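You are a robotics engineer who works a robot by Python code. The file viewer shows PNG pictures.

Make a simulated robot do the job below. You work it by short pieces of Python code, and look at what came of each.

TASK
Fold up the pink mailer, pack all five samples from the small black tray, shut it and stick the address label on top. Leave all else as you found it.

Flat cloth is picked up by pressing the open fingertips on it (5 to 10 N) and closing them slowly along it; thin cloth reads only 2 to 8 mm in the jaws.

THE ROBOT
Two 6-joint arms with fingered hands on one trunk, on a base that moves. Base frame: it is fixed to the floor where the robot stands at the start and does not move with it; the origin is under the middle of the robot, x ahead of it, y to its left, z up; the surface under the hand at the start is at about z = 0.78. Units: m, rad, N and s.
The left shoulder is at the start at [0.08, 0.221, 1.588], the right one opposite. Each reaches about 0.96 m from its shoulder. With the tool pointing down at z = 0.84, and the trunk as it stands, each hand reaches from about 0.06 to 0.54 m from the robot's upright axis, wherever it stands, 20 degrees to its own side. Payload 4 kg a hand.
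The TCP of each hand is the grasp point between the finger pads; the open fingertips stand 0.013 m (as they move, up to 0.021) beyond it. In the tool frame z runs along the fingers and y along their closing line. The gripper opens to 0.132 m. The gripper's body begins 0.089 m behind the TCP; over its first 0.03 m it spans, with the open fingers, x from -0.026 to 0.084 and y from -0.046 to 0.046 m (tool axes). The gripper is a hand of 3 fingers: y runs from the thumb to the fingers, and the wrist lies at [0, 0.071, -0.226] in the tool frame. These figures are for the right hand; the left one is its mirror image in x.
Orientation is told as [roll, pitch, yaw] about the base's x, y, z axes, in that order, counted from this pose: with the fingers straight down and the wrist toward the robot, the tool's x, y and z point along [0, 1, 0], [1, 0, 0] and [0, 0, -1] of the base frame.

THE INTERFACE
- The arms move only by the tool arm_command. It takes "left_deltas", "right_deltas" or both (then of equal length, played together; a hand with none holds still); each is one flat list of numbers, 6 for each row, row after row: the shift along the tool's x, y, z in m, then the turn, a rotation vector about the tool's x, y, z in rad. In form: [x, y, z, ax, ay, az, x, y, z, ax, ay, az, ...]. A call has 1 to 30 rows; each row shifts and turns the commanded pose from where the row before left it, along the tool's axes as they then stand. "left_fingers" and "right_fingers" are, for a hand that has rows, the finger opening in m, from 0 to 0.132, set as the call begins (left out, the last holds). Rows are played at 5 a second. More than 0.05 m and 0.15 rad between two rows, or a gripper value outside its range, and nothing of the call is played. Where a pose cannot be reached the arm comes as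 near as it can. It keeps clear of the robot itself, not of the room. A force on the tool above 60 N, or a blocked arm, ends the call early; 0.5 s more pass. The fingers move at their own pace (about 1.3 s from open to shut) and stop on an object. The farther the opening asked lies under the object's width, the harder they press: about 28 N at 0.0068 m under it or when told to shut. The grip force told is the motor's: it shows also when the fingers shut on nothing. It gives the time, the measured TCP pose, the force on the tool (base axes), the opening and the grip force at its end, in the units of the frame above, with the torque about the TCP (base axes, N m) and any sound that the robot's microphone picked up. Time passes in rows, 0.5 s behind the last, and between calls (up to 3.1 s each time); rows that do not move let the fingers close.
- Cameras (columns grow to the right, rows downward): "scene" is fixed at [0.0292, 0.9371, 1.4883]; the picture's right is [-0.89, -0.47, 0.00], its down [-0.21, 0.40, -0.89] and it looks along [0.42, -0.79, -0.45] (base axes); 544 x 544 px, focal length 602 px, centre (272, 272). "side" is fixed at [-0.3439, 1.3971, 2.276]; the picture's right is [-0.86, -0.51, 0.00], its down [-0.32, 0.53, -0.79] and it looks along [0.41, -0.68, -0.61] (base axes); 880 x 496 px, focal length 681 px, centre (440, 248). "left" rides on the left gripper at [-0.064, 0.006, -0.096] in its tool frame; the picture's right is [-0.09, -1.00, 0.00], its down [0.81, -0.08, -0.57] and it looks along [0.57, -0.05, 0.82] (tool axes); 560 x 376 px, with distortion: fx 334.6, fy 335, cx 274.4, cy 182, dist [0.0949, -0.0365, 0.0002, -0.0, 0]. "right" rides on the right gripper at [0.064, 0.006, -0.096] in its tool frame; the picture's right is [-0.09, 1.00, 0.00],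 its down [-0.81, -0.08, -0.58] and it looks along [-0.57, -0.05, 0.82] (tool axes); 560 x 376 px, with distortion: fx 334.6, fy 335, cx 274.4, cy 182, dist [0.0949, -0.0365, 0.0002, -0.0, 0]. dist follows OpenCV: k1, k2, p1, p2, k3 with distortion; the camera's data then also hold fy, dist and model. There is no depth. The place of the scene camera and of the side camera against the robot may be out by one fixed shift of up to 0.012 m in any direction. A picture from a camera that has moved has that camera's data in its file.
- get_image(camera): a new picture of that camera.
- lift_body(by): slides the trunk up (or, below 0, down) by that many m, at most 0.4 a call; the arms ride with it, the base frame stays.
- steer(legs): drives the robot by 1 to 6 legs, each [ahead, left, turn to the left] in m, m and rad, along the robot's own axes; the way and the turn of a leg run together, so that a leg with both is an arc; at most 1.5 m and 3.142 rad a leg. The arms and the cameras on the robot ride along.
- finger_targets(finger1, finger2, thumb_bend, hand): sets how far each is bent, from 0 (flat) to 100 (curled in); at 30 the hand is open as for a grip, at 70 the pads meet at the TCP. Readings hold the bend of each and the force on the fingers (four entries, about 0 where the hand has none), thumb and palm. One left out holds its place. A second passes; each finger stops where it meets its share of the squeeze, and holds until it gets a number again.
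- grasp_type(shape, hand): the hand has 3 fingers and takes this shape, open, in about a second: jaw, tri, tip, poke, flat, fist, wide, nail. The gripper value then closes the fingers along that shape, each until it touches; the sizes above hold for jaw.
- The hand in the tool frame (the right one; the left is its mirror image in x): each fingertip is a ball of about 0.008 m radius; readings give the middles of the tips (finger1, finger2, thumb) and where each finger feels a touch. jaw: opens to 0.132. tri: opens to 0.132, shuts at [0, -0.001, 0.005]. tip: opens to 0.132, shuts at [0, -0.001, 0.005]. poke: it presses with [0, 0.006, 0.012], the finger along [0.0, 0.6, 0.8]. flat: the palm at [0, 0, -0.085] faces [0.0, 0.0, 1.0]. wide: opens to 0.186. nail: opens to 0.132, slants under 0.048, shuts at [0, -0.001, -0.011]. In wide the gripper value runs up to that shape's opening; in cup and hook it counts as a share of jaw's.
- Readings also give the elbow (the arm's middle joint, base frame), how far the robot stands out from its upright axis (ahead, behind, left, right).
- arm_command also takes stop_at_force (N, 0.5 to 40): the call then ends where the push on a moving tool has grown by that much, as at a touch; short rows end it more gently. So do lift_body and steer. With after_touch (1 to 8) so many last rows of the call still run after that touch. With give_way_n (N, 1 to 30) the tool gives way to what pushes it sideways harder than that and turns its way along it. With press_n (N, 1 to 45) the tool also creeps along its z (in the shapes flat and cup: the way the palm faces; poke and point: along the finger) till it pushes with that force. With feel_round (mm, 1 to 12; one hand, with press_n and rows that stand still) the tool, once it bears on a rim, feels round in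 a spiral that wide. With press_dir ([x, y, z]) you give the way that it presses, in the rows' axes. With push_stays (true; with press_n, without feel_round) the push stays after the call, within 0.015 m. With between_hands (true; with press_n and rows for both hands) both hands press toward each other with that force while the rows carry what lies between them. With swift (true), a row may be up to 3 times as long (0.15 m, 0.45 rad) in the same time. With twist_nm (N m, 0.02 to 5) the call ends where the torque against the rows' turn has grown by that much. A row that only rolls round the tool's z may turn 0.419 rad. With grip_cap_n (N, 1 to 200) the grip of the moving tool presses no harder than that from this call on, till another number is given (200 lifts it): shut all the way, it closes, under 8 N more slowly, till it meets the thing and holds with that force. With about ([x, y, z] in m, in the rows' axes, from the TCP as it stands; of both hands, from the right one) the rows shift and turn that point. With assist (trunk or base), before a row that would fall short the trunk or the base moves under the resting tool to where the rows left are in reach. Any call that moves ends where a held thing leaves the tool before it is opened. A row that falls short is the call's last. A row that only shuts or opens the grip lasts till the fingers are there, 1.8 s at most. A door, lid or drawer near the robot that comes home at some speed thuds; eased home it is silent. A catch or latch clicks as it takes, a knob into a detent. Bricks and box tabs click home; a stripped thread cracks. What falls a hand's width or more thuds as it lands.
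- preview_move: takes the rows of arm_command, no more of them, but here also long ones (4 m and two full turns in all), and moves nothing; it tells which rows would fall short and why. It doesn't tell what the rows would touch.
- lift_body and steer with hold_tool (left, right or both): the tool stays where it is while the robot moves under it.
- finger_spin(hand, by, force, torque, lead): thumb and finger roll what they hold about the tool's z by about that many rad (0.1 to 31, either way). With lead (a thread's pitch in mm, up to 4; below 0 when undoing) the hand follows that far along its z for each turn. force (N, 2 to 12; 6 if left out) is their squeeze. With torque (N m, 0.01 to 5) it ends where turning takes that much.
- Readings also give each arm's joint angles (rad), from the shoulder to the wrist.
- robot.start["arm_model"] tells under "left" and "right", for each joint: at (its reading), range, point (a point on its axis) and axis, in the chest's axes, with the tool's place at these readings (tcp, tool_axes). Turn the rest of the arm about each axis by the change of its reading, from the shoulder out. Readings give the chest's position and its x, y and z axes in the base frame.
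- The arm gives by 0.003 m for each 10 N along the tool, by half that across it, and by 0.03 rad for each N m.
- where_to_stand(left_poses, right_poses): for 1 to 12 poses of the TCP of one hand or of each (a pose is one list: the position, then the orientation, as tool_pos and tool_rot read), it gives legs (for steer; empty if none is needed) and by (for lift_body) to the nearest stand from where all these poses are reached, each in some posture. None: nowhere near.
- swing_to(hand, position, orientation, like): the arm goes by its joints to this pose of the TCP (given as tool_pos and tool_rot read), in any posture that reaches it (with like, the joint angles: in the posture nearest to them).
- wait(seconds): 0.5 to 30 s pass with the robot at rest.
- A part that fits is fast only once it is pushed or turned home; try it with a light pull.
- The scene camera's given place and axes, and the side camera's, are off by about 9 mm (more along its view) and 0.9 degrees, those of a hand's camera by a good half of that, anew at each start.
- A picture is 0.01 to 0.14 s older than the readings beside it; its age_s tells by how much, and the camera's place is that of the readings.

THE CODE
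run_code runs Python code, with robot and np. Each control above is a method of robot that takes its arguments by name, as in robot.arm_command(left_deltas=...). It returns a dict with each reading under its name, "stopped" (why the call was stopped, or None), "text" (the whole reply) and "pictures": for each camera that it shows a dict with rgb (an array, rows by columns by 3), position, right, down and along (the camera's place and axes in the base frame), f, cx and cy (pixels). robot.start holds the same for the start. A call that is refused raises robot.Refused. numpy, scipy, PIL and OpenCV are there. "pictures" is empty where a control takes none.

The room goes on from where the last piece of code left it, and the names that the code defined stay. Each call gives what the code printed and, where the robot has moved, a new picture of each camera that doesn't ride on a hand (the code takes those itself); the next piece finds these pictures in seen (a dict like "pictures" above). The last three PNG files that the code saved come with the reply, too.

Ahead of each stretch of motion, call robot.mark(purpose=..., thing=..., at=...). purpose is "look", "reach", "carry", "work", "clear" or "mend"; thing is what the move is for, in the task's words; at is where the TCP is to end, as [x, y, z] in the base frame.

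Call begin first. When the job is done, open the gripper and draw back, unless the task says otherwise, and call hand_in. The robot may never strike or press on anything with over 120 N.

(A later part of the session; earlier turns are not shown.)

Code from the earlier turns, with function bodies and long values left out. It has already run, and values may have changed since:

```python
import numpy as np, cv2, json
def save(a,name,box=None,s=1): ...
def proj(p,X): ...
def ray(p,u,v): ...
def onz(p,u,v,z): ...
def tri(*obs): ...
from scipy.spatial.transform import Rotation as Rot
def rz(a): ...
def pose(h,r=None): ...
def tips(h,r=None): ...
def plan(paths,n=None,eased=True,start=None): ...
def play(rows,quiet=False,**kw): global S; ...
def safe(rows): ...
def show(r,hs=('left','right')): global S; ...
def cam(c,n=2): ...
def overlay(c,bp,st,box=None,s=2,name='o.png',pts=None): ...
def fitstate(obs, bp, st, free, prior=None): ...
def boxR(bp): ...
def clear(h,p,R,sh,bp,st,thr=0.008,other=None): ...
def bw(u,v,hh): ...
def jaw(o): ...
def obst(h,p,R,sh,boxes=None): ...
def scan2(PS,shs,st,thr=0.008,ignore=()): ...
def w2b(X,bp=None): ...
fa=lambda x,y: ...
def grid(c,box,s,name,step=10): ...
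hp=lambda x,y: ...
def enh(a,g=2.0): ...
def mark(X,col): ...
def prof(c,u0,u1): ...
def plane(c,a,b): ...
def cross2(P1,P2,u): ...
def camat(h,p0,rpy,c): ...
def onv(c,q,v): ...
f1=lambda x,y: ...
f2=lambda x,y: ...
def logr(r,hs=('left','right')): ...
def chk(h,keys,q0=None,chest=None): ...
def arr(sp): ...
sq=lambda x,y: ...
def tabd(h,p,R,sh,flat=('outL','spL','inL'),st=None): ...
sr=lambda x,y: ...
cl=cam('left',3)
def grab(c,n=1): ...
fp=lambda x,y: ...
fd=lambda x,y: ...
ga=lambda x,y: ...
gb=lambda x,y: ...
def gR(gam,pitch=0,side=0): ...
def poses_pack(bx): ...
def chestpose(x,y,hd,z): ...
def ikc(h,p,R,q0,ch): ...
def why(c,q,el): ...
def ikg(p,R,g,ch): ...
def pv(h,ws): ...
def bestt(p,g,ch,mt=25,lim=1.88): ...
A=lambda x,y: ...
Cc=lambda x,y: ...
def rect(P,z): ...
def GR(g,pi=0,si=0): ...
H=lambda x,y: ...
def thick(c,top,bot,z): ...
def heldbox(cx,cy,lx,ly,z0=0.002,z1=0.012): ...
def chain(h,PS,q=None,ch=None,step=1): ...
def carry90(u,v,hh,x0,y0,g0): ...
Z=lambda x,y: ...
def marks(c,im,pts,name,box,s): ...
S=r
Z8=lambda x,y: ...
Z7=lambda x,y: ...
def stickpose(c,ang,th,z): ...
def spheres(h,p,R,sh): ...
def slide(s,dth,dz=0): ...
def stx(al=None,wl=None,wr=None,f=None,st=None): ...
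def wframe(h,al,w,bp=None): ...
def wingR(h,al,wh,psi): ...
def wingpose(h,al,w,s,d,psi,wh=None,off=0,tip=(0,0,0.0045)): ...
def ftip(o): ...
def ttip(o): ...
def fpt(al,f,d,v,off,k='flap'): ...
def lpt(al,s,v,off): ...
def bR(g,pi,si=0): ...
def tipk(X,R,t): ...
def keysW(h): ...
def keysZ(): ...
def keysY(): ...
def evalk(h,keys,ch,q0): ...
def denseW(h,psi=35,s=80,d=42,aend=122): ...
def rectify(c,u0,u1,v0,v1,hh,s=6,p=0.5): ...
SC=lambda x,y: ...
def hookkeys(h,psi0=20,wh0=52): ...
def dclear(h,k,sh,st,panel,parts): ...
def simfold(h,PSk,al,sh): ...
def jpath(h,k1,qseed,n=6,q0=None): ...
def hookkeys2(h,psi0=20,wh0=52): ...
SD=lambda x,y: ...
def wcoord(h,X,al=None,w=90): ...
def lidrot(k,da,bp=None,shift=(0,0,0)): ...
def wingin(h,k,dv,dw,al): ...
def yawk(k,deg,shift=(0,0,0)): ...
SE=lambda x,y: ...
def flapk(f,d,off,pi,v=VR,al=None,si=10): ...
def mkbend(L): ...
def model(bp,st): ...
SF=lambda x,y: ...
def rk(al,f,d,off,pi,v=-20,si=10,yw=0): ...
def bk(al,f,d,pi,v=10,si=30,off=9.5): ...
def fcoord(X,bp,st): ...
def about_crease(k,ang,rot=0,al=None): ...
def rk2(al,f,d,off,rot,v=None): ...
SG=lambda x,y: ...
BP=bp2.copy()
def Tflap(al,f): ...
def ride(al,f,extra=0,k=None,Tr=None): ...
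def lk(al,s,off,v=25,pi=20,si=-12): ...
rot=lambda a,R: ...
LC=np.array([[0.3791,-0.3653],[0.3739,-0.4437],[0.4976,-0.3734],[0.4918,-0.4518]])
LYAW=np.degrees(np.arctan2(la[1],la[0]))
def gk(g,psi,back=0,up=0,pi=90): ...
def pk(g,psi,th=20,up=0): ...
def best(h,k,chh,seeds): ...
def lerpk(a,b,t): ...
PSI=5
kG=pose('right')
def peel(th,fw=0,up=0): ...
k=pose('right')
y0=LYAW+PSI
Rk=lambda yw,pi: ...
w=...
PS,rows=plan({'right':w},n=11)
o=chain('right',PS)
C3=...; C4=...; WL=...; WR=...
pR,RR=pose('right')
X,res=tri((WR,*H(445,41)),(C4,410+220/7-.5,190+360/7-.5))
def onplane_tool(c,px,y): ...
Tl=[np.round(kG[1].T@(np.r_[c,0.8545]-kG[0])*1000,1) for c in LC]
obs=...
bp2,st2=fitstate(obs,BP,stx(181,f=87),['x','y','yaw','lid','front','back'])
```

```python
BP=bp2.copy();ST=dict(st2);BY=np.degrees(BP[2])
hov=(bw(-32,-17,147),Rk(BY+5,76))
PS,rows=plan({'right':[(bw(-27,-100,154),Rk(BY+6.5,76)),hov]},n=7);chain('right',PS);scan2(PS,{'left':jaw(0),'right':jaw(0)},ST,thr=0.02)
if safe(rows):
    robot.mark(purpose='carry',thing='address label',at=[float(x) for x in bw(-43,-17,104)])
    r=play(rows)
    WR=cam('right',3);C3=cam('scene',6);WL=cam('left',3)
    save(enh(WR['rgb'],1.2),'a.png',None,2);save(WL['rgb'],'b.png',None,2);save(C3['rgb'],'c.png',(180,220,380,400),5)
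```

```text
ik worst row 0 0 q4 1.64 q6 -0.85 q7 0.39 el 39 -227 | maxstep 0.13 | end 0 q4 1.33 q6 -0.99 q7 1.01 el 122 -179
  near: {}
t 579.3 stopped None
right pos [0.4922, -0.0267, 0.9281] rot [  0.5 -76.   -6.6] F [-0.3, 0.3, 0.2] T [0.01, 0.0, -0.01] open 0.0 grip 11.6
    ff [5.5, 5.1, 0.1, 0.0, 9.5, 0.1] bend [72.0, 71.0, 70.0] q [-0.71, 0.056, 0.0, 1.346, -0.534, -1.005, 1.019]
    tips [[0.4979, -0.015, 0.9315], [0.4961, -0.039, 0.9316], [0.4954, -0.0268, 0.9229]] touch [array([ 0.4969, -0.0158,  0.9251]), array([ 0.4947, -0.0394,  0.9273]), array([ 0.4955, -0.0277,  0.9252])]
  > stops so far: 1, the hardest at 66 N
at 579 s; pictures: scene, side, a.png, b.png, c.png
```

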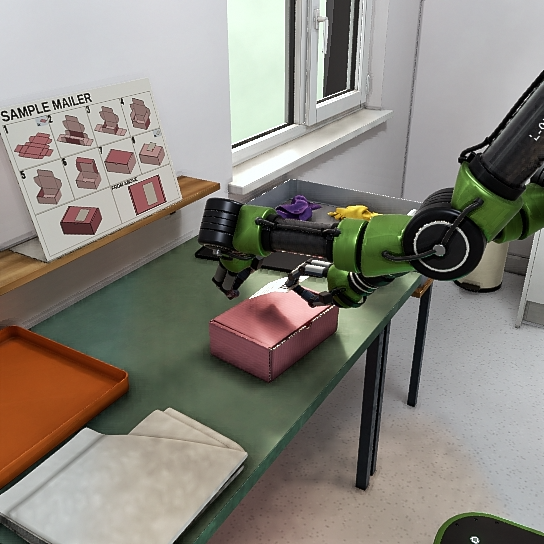

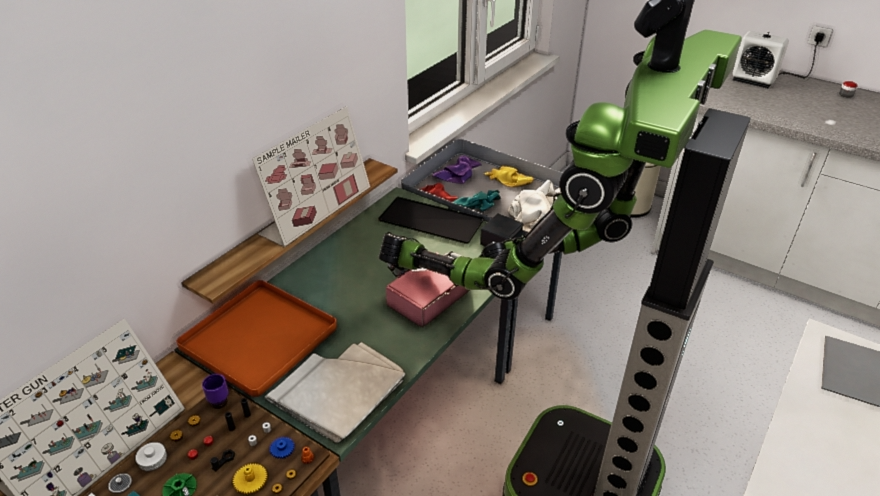

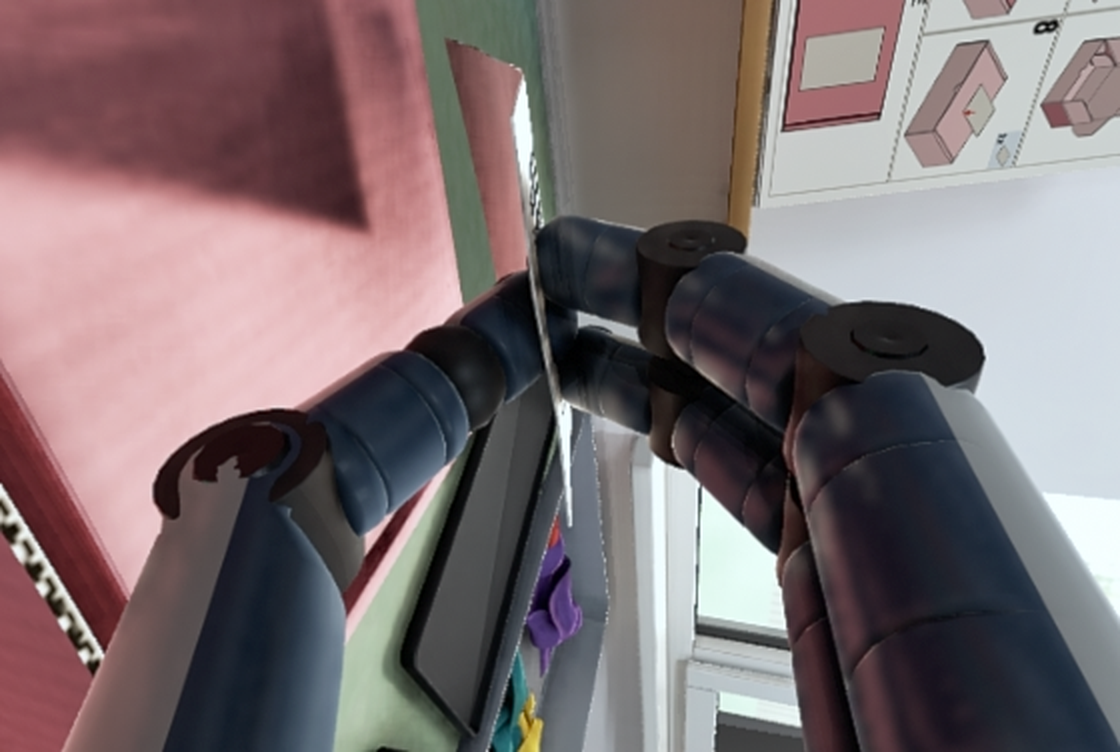

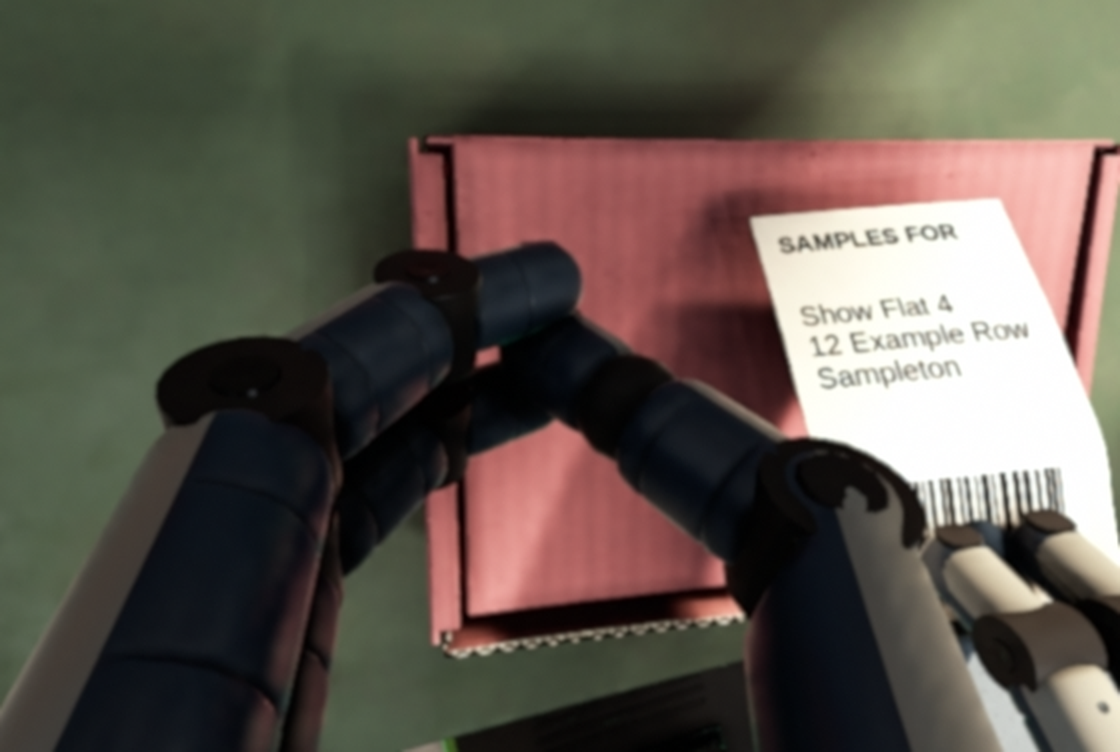

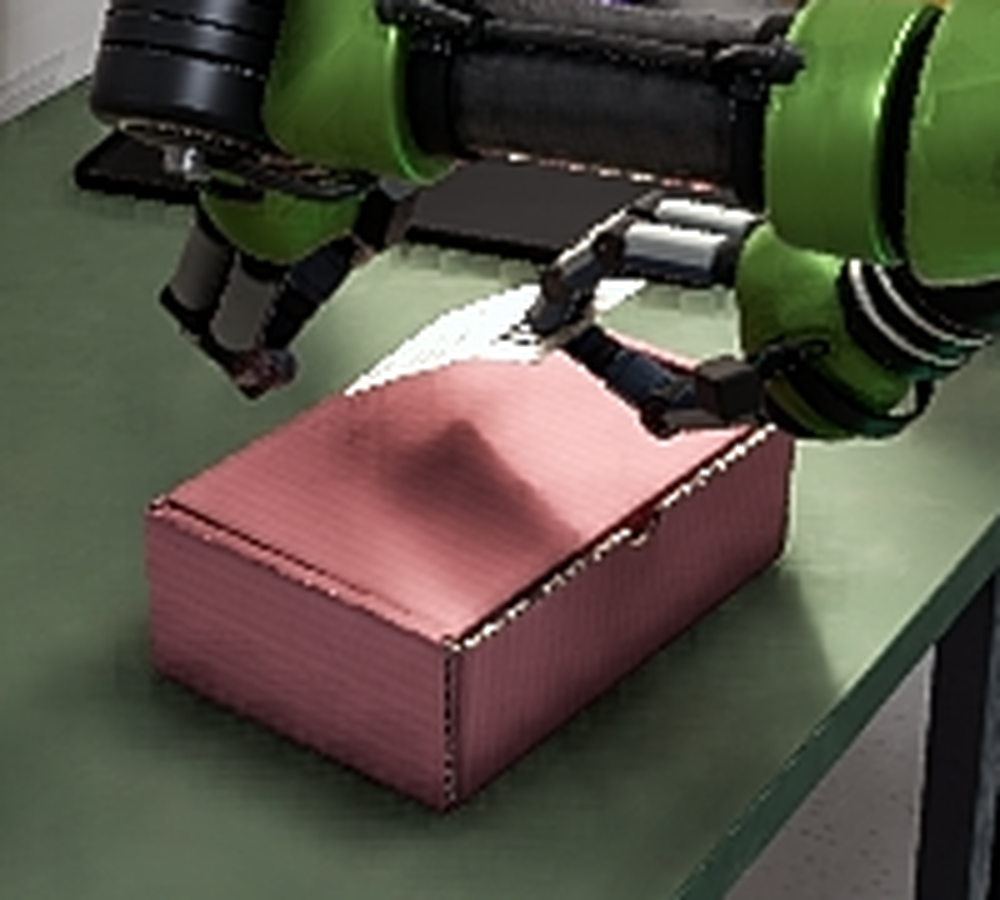

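```python
pR,RR=pose('right')
XL,res=tri((WR,*H(446,41)),(WL,*H(750,217)),(C3,*SG(341,397)));print('far-left',w2b(XL),res)
XL2,res=tri((WR,*H(446,41)),(WL,*H(750,217)));print('far-left (hand cams)',w2b(XL2),res)
# far-right corner: on the left camera's ray and on the far edge line seen by the right camera
def on_ray_and_line(c1,px,c2,pa,pb):
    n=np.cross(ray(c2,*pa),ray(c2,*pb));d=ray(c1,*px);t=((c2['position']-c1['position'])@n)/(d@n);return c1['position']+t*d
XR=on_ray_and_line(WL,H(1000,198),WR,H(446,41),H(497,281));print('far-right',w2b(XR),'width',np.linalg.norm(XR-XL2))
print('edge yaw',np.degrees(np.arctan2(*(w2b(XL2)-w2b(XR))[[0,1]])))
for nm,px,sg in [('near-left',(517,100),SG(540,358)),('near-right',(570,526),SG(648,283))]:
    X,res=tri((WR,*H(*px)),(C3,*sg));print(nm,w2b(X),res,np.round(RR.T@(X-pR)*1000,1))
print(w2b(pR))
save(enh(WR['rgb'],1.2),'a.png',(370,0,480,90),10)
```

```text
far-left [54.8 25.2 98.6] [array([0.7, 0.4]), array([-1.9, -1.1]), array([ 0.5, -0.1])]
far-left (hand cams) [54.  24.8 98.8] [array([0.8, 1.2]), array([-1.2,  0.2])]
far-right [ 58.2 -52.6 103.6] width 0.0777424834655743
edge yaw -3.1060270956164326
near-left [-48.6  25.9 151. ] [array([5. , 2.2]), array([-0.1,  0.7])] [ 43.8  -0.4 -12.9]
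near-right [-44.1 -52.4 151.5] [array([1.3, 3.1]), array([-0.5,  0.3])] [-34.7  -0.1 -14.9]
[-32.5 -16.7 148.1]
at 579 s; pictures: a.png
```

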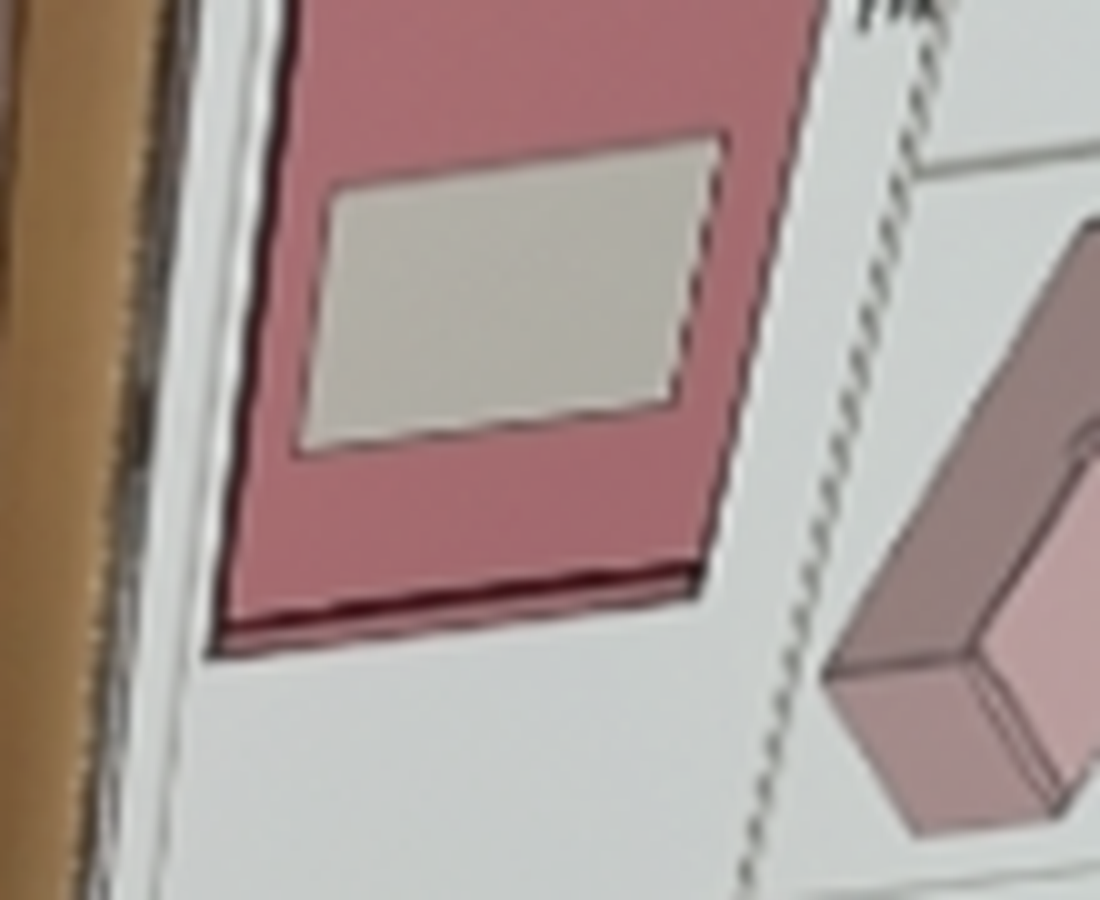

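```python
B=boxR(BP);rv=lambda ax,a:Rot.from_rotvec(ax*np.radians(a)).as_matrix()
R1=rv(B[:,0],3.5)@rz(-3.1)@RR
w=[(bw(-24,-18,138),R1),(bw(-24.5,-18,128.5),R1),(bw(-29,-18,121),rv(B[:,1],6)@R1),(bw(-33,-18,116),rv(B[:,1],12)@R1)]
print([np.round(w2b(kk[0]+kk[1]@RR.T@(X-pR)),1) for kk in w[1:2] for X in(XL2,XR)])
PS,rows=plan({'right':w},n=9);chain('right',PS);scan2(PS,{'left':jaw(0),'right':jaw(0)},ST,thr=0.014)
if safe(rows):
    robot.mark(purpose='carry',thing='address label',at=[float(x) for x in w[-1][0]])
    r=play(rows,stop_at_force=6)
    WR=cam('right',3);C3=cam('scene',6);WL=cam('left',3)
    LT=[bw(u,v,82-(79-u)*0.0227) for u,v in[(64,22),(64,-56.5),(-54.5,22),(-54.5,-56.5)]]
    save(enh(WR['rgb'],1.2),'a.png',None,2);marks(WL,WL['rgb'],LT,'b.png',(0,0,560,376),2);save(C3['rgb'],'c.png',(180,220,380,400),5)
```

```text
[array([64.2, 21.7, 81.6]), array([ 64.1, -56. ,  81.6])]
  ik worst row 3 0 q4 1.25 q6 -0.93 q7 1.11 el 132 -172 | maxstep 0.06 | end 0 q4 1.29 q6 -1.08 q7 0.94 el 139 -170
  near: {('r', 'th', 'front'): (13.5, 5)}
t 581.9 stopped None
right pos [0.4924, -0.0279, 0.8952] rot [  8.9 -63.9 -18. ] F [0.1, -0.5, 0.2] T [-0.02, 0.01, 0.03] open 0.0 grip 11.4
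    ff [5.2, 5.1, 0.1, 0.1, 9.5, 0.0] bend [72.0, 72.0, 70.0] q [-0.656, 0.108, 0.0, 1.3, -0.302, -1.084, 0.944]
    tips [[0.4998, -0.0166, 0.8981], [0.4956, -0.0408, 0.8979], [0.4946, -0.0277, 0.8894]] touch [array([ 0.4969, -0.0167,  0.8916]), array([ 0.4925, -0.04  ,  0.8924]), array([ 0.4948, -0.0279,  0.8916])]
  > stops so far: 1, the hardest at 66 N
at 582 s; pictures: scene, side, a.png, b.png, c.png
```

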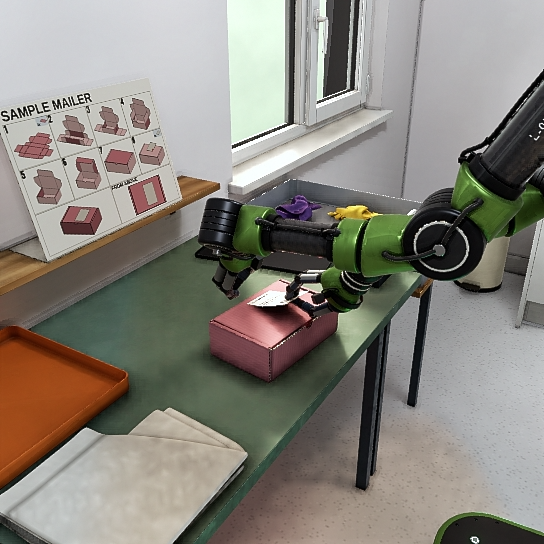

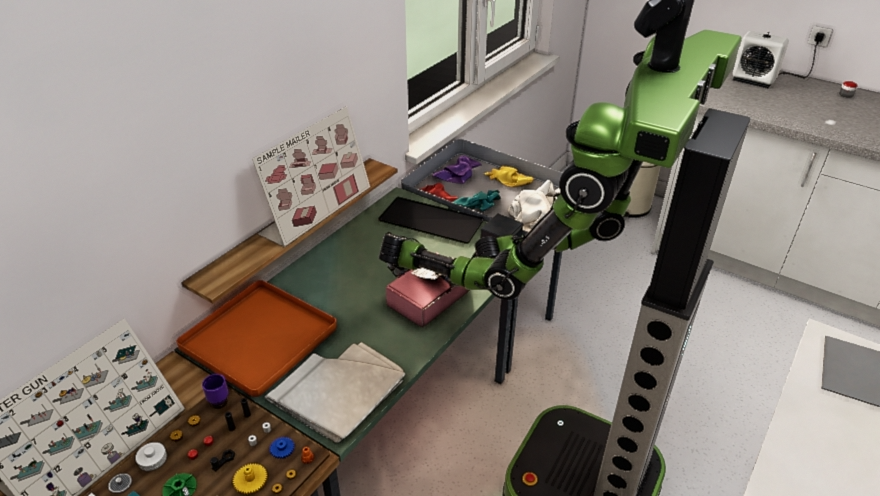

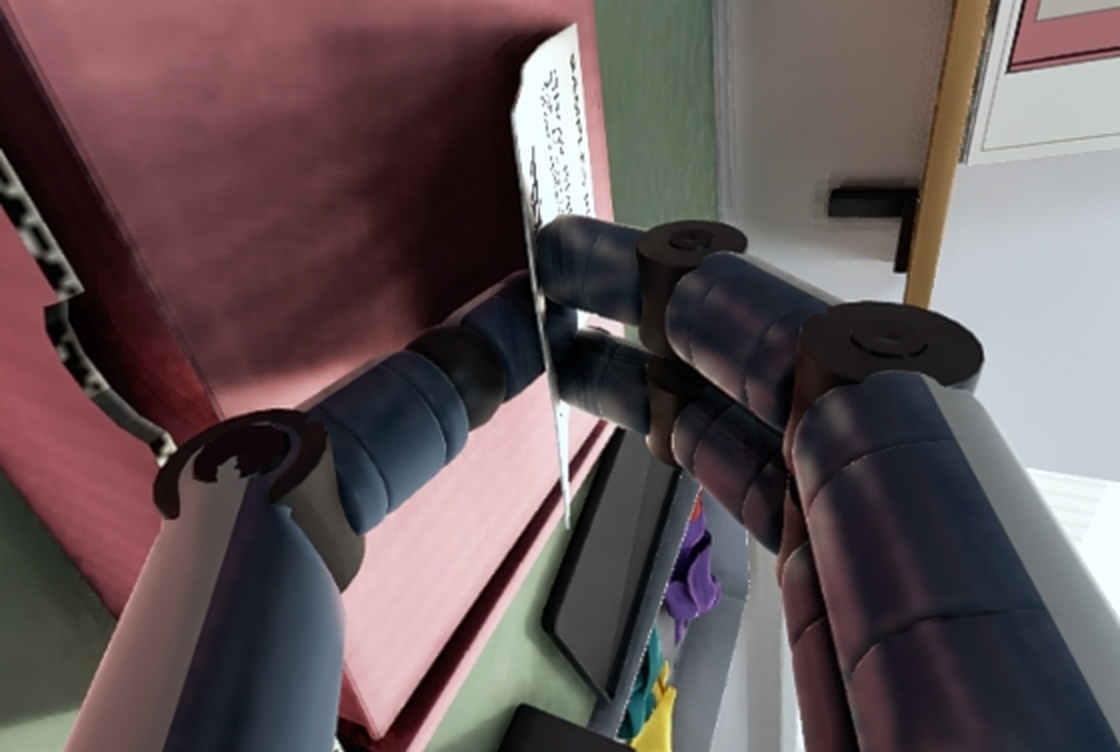

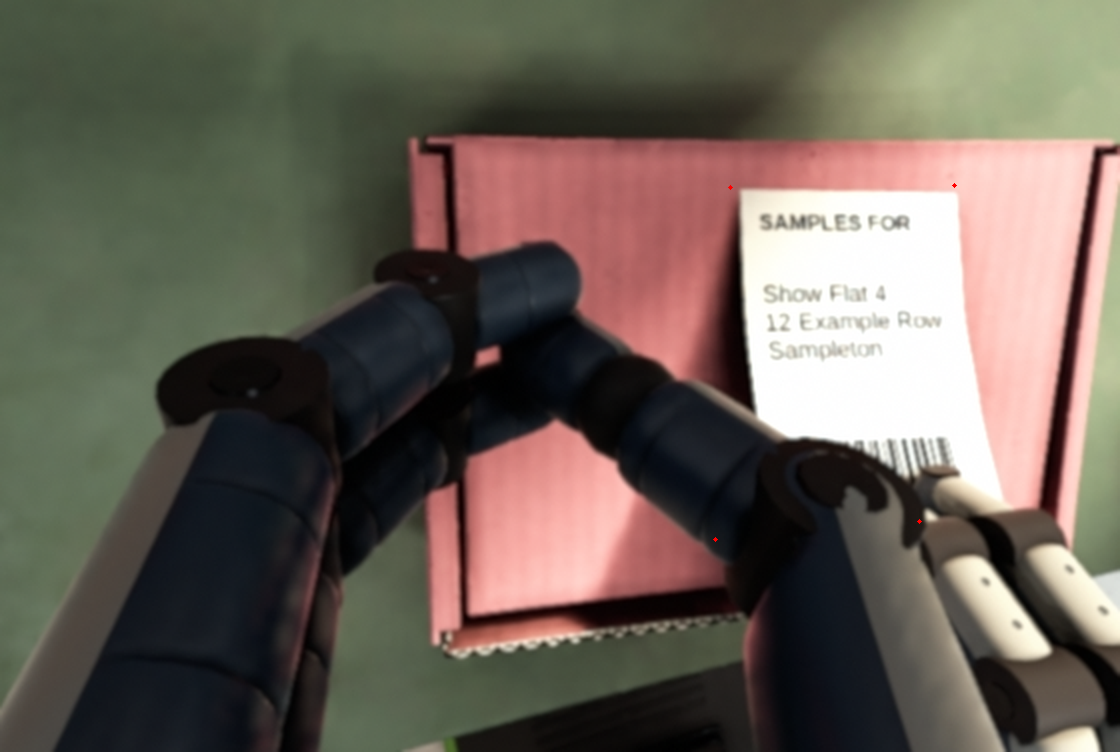

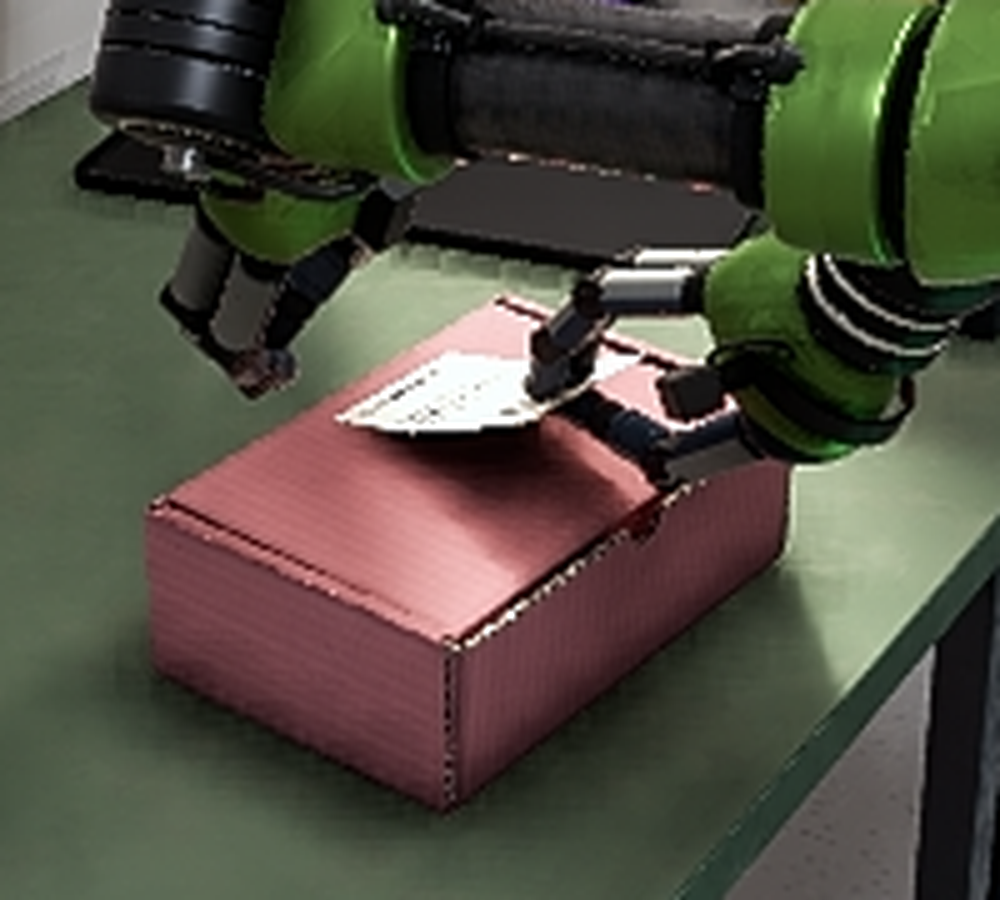

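```python
ch=(np.array(S['chest position']),np.array(S['chest axes']).T);print(S['chest position'])
print([w2b(onz(WL,*H(*px),0.8622)) for px in((740,190),(956,193))])
oth=spheres('right',*pose('right'),jaw(0.012))
def lowest(R):
    sp=spheres('left',np.zeros(3),R,jaw(0));L=[(c[2]-r,k,c) for k in('f1','f2','th','f1tip','f2tip','thtip') for c,r in sp[k]];return sorted(L,key=lambda t:t[0])
for g_,pi,si in [(90,26,-10),(90,15,-36),(90,25,-36),(90,35,-36),(120,30,-25),(135,35,-15),(150,38,0)]:
    R=bR(g_,pi,si);z,nm,c=lowest(R)[0];out=[]
    for u in(53,0,-46):
        p=bw(u,-20,82)-np.r_[c[:2],z];cc,q,el=ikc('left',p,R,S['left_joint angles'],ch);out.append(why(cc,q,el))
        if u==53: cl=[x for x in clear('left',p,R,jaw(0),BP,ST,0.01,oth) if x[1]=='other']
    print(g_,pi,si,nm,np.round(R.T@c*1000),out,cl)
```

```text
[-0.0823, -0.0399, 1.5193]
[array([63.2, 19. , 82.2]), array([ 61.5, -56.9,  82.2])]
90 26 -10 f2tip [12.  2.  3.] ['0 q4 0.70 q6 -1.08 q7 0.92 el 293 176', '0 q4 1.04 q6 -1.15 q7 1.04 el 226 190', '0 q4 1.25 q6 -1.18 q7 1.10 el 175 201'] [('clamp', 'other', 18.4)]
90 15 -36 f2tip [12.  2.  3.] ['56 q4 0.21 q6 -1.32 q7 0.67 el 359 196', '29 q4 0.21 q6 -1.43 q7 0.65 el 349 205', '0 q4 0.58 q6 -1.53 q7 0.80 el 288 213'] []
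90 25 -36 f2tip [12.  2.  3.] ['47 q4 0.21 q6 -1.33 q7 0.49 el 353 199', '20 q4 0.21 q6 -1.44 q7 0.46 el 342 209', '0 q4 0.73 q6 -1.52 q7 0.68 el 255 216'] []
90 35 -36 f2tip [12.  3.  3.] ['41 q4 0.21 q6 -1.34 q7 0.30 el 346 202', '11 q4 0.27 q6 -1.45 q7 0.28 el 326 212', '0 q4 0.80 q6 -1.51 q7 0.51 el 232 218'] []
120 30 -25 f2tip [12.  3.  3.] ['3 q4 0.45 q6 -1.05 q7 0.81 el 309 196', '0 q4 0.89 q6 -1.06 q7 1.02 el 224 207', '0 q4 1.11 q6 -1.07 q7 1.08 el 169 213'] []
135 35 -15 f2tip [12.  3.  3.] ['0 q4 0.85 q6 -0.69 q7 1.01 el 234 191', '0 q4 1.11 q6 -0.69 q7 1.13 el 171 203', '0 q4 1.27 q6 -0.69 q7 1.18 el 122 213'] [('clamp', 'other', 4.7), ('wrist', 'other', 11.8), ('palm', 'other', 14.8), ('f2', 'other', 17.0)]
150 38 0 f2tip [12.  3.  3.] ['5 q4 0.99 q6 -0.18 q7 0.84 el 196 178', '6 q4 1.21 q6 -0.15 q7 1.12 el 139 197', '7 q4 1.35 q6 -0.13 q7 1.24 el 95 214'] [('clamp', 'other', 4.2), ('f2', 'other', -8.9), ('f1', 'other', 11.8), ('palm', 'other', -10.4), ('wrist', 'other', -20.8)]
at 582 s; pictures: none, as the robot has not moved
```

```python
RLp=bR(90,26,-10);lp=lambda u,v,gap:tipk(bw(u,v,82-(79-u)*0.0227+10.5+gap),RLp,(0.012,0.0025,0.003))
w=[lp(48,30,42),lp(52,-14,15),lp(52,-19,3)]
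PS,rows=plan({'left':w},n=8);chain('left',PS);scan2(PS,{'left':jaw(0),'right':jaw(0)},ST,thr=0.014)
if safe(rows):
    robot.mark(purpose='reach',thing='address label',at=[float(x) for x in w[-1][0]])
    r=play(rows,quiet=True);print(r['stopped'],r['left_contact_force'])
    robot.mark(purpose='work',thing='address label',at=[float(x) for x in lp(52,-19,0)[0]])
    r=play({'left':np.zeros((3,6))},press_n=6,press_dir=[float(x) for x in pose('left')[1].T@np.array([0,0,-1.])],push_stays=True)
    print(r.get('left_mean force'),[w2b(t) for t in tips('left')]);show(r,('right',))
    WR=cam('right',3);C3=cam('scene',6);WL=cam('left',3)
    save(enh(WR['rgb'],1.2),'a.png',None,2);save(WL['rgb'],'b.png',None,2);save(C3['rgb'],'c.png',(180,220,380,400),5)
```

```text
ik worst row 6 0 q4 0.89 q6 -1.18 q7 1.02 el 277 187 | maxstep 0.08 | end 0 q4 0.75 q6 -1.10 q7 0.95 el 289 178
  near: {('l', 'f2tip', 'lid'): (6.5, 8), ('l', 'f2', 'lid'): (12.7, 8), ('l', 'clamp', 'other'): (22.8, 8)}
None [0.2, 0.3, -0.4]
t 585.1 stopped None
left pos [0.5826, -0.0482, 0.8767] rot [-26.5   8.7  74.9] F [-0.8, 0.6, 4.9] T [-0.01, 0.06, 0.0] open 0.0 grip 22.4
    ff [0.1, 0.0, 0.1, 0.0, 0.1, 0.1] bend [72.0, 73.0, 72.0] q [-0.206, 0.496, 0.0, 0.766, 1.025, -1.094, 0.944]
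    tips [[0.595, -0.0497, 0.8776], [0.5732, -0.0452, 0.8689], [0.5827, -0.0487, 0.8757]] touch None
  > stops so far: 1, the hardest at 66 N
[0.0, 0.07, 1.5] [array([ 72.8, -20.1,  97.6]), array([ 50.5, -19.7,  88.9]), array([ 60.5, -21.4,  95.7])]
t 585.1 stopped None
right pos [0.4934, -0.028, 0.8951] rot [  8.9 -63.9 -17.9] F [1.3, -1.5, -2.2] T [0.0, 0.01, -0.02] open 0.0 grip 12.5
    ff [4.9, 4.9, 0.0, 0.0, 9.8, 0.0] bend [72.0, 72.0, 70.0] q [-0.656, 0.11, 0.0, 1.297, -0.3, -1.084, 0.942]
    tips [[0.5008, -0.0167, 0.8979], [0.4966, -0.0409, 0.8978], [0.4956, -0.0278, 0.8893]] touch [array([ 0.4973, -0.0181,  0.8922]), array([ 0.4935, -0.0393,  0.8915]), array([ 0.4961, -0.0282,  0.8913])]
  > stops so far: 1, the hardest at 66 N
at 585 s; pictures: scene, side, a.png, b.png, c.png
```

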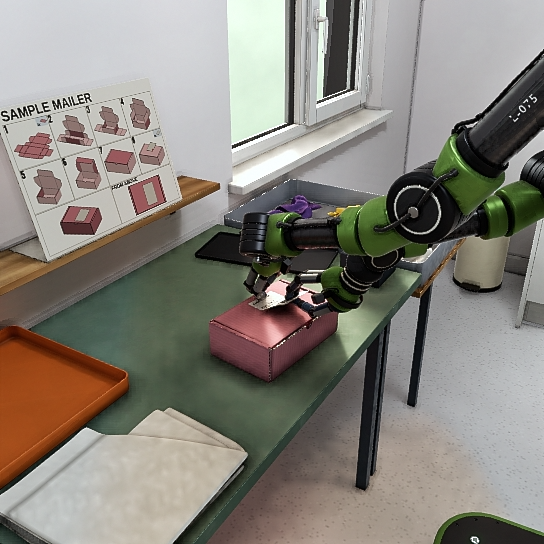

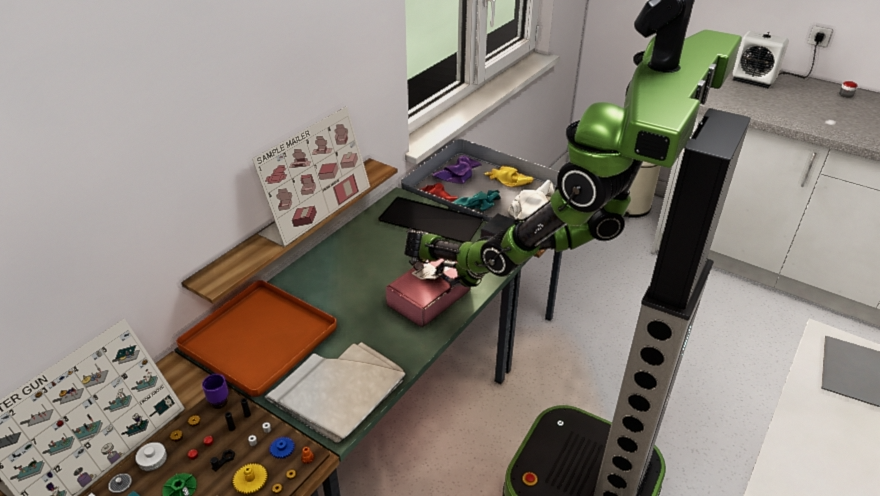

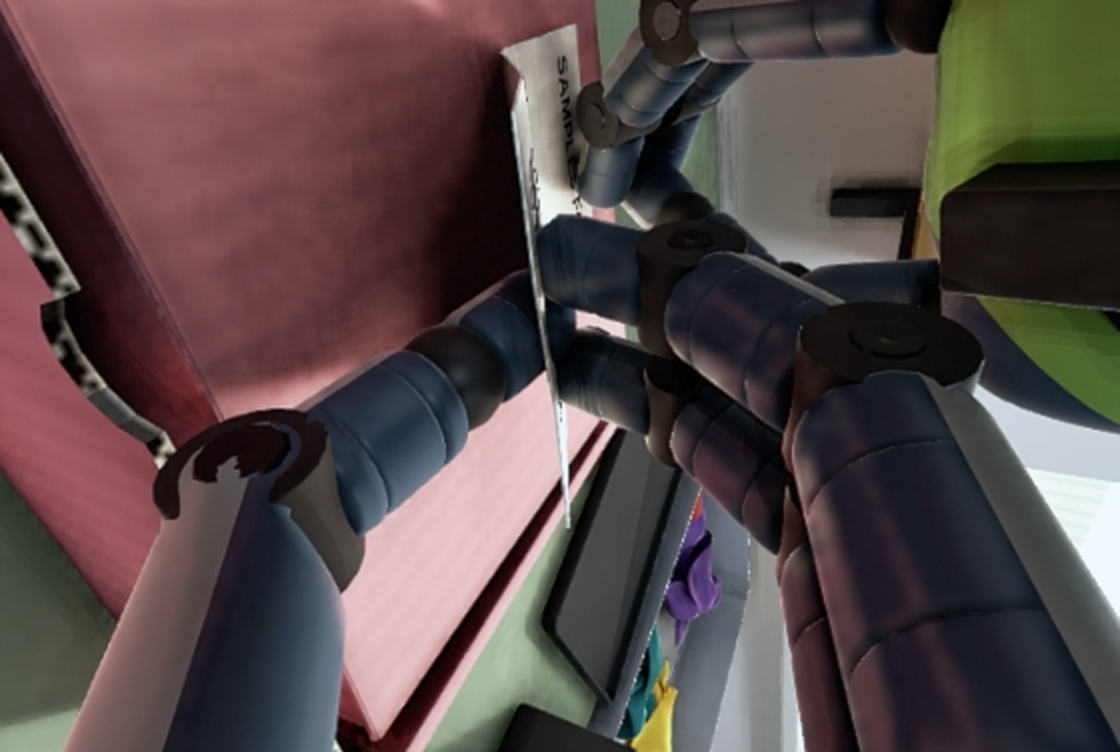

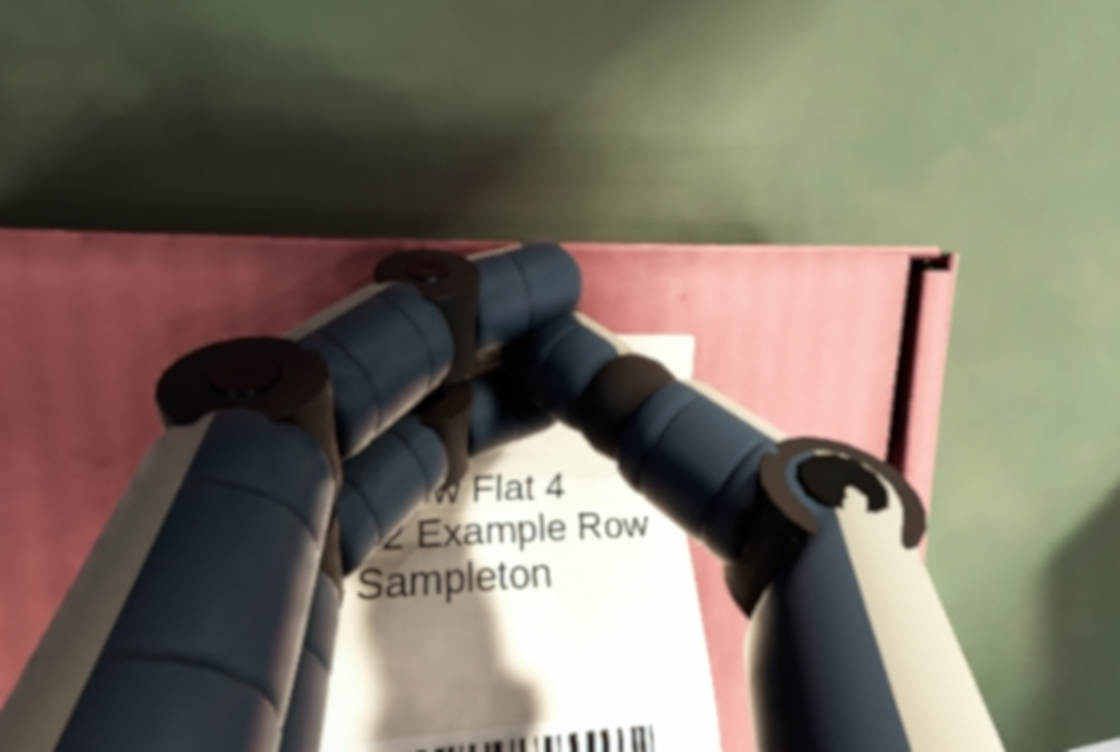

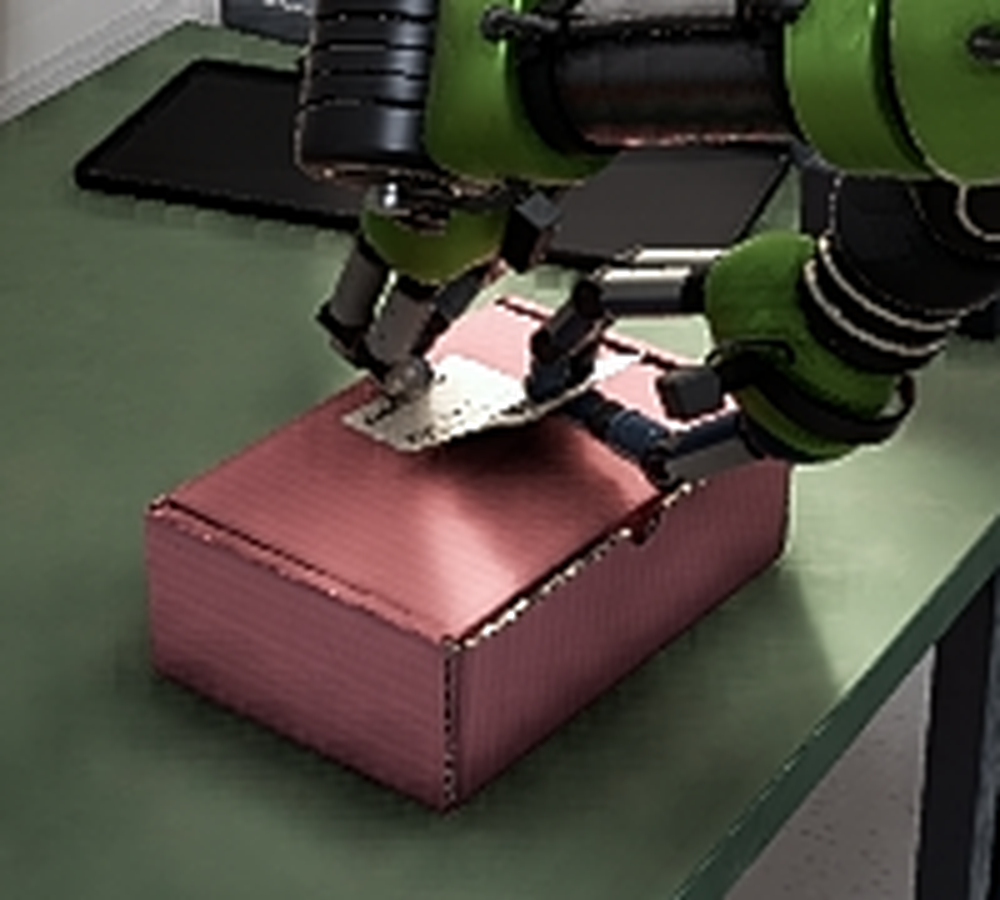

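```python
pR,RR=pose('right')
w=[(pR+B@np.array([-0.020,0,0.004]),RR),(pR+B@np.array([-0.055,-0.006,0.008]),RR),(pR+B@np.array([-0.095,-0.03,0.02]),RR)]
PS,rows=plan({'right':w},n=7);chain('right',PS);scan2(PS,{'left':jaw(0),'right':jaw(0.02)},ST,thr=0.012)
rows={'right':np.vstack([np.zeros((2,6)),rows['right']])}
if safe(rows):
    robot.mark(purpose='clear',thing='address label',at=[float(x) for x in w[-1][0]])
    r=play(rows,right_fingers=0.02,stop_at_force=None) if 0 else play(rows,right_fingers=0.02);show(r,('left',))
    WR=cam('right',3);C3=cam('scene',6);WL=cam('left',3)
    save(enh(WR['rgb'],1.2),'a.png',None,2);save(WL['rgb'],'b.png',None,2);save(C3['rgb'],'c.png',(180,220,380,400),5)
```

```text
ik worst row 0 0 q4 1.28 q6 -1.08 q7 0.94 el 141 -169 | maxstep 0.06 | end 0 q4 1.61 q6 -1.21 q7 1.07 el 71 -224
  near: {('r', 'th', 'front'): (9.6, 0), ('r', 'f1', 'other'): (13.2, 0)}
t 588.3 stopped None
right pos [0.3938, -0.0386, 0.9156] rot [  9.1 -63.9 -17.9] F [0.8, 0.3, 0.9] T [0.01, 0.0, 0.02] open 0.0188 grip 0.0
    ff [0.0, 0.0, 0.0, 0.0, 0.6, 0.0] bend [64.0, 64.0, 65.0] q [-0.812, -0.124, 0.0, 1.616, -0.335, -1.213, 1.075]
    tips [[0.4079, -0.0303, 0.9312], [0.4037, -0.053, 0.9278], [0.39, -0.037, 0.8966]] touch [None, None, array([ 0.3919, -0.0373,  0.9017])]
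  > stops so far: 1, the hardest at 66 N
t 588.3 stopped None
left pos [0.581, -0.0489, 0.8768] rot [-26.5   8.8  74.9] F [-2.7, 1.1, 6.5] T [0.03, 0.12, -0.01] open 0.0 grip 22.5
    ff [0.0, 0.0, 0.0, 0.1, 0.1, 0.1] bend [72.0, 73.0, 72.0] q [-0.206, 0.503, 0.0, 0.75, 1.028, -1.091, 0.937]
    tips [[0.5934, -0.0504, 0.8777], [0.5716, -0.046, 0.8694], [0.5811, -0.0494, 0.8758]] touch None
  > stops so far: 1, the hardest at 66 N
at 588 s; pictures: scene, side, a.png, b.png, c.png
```

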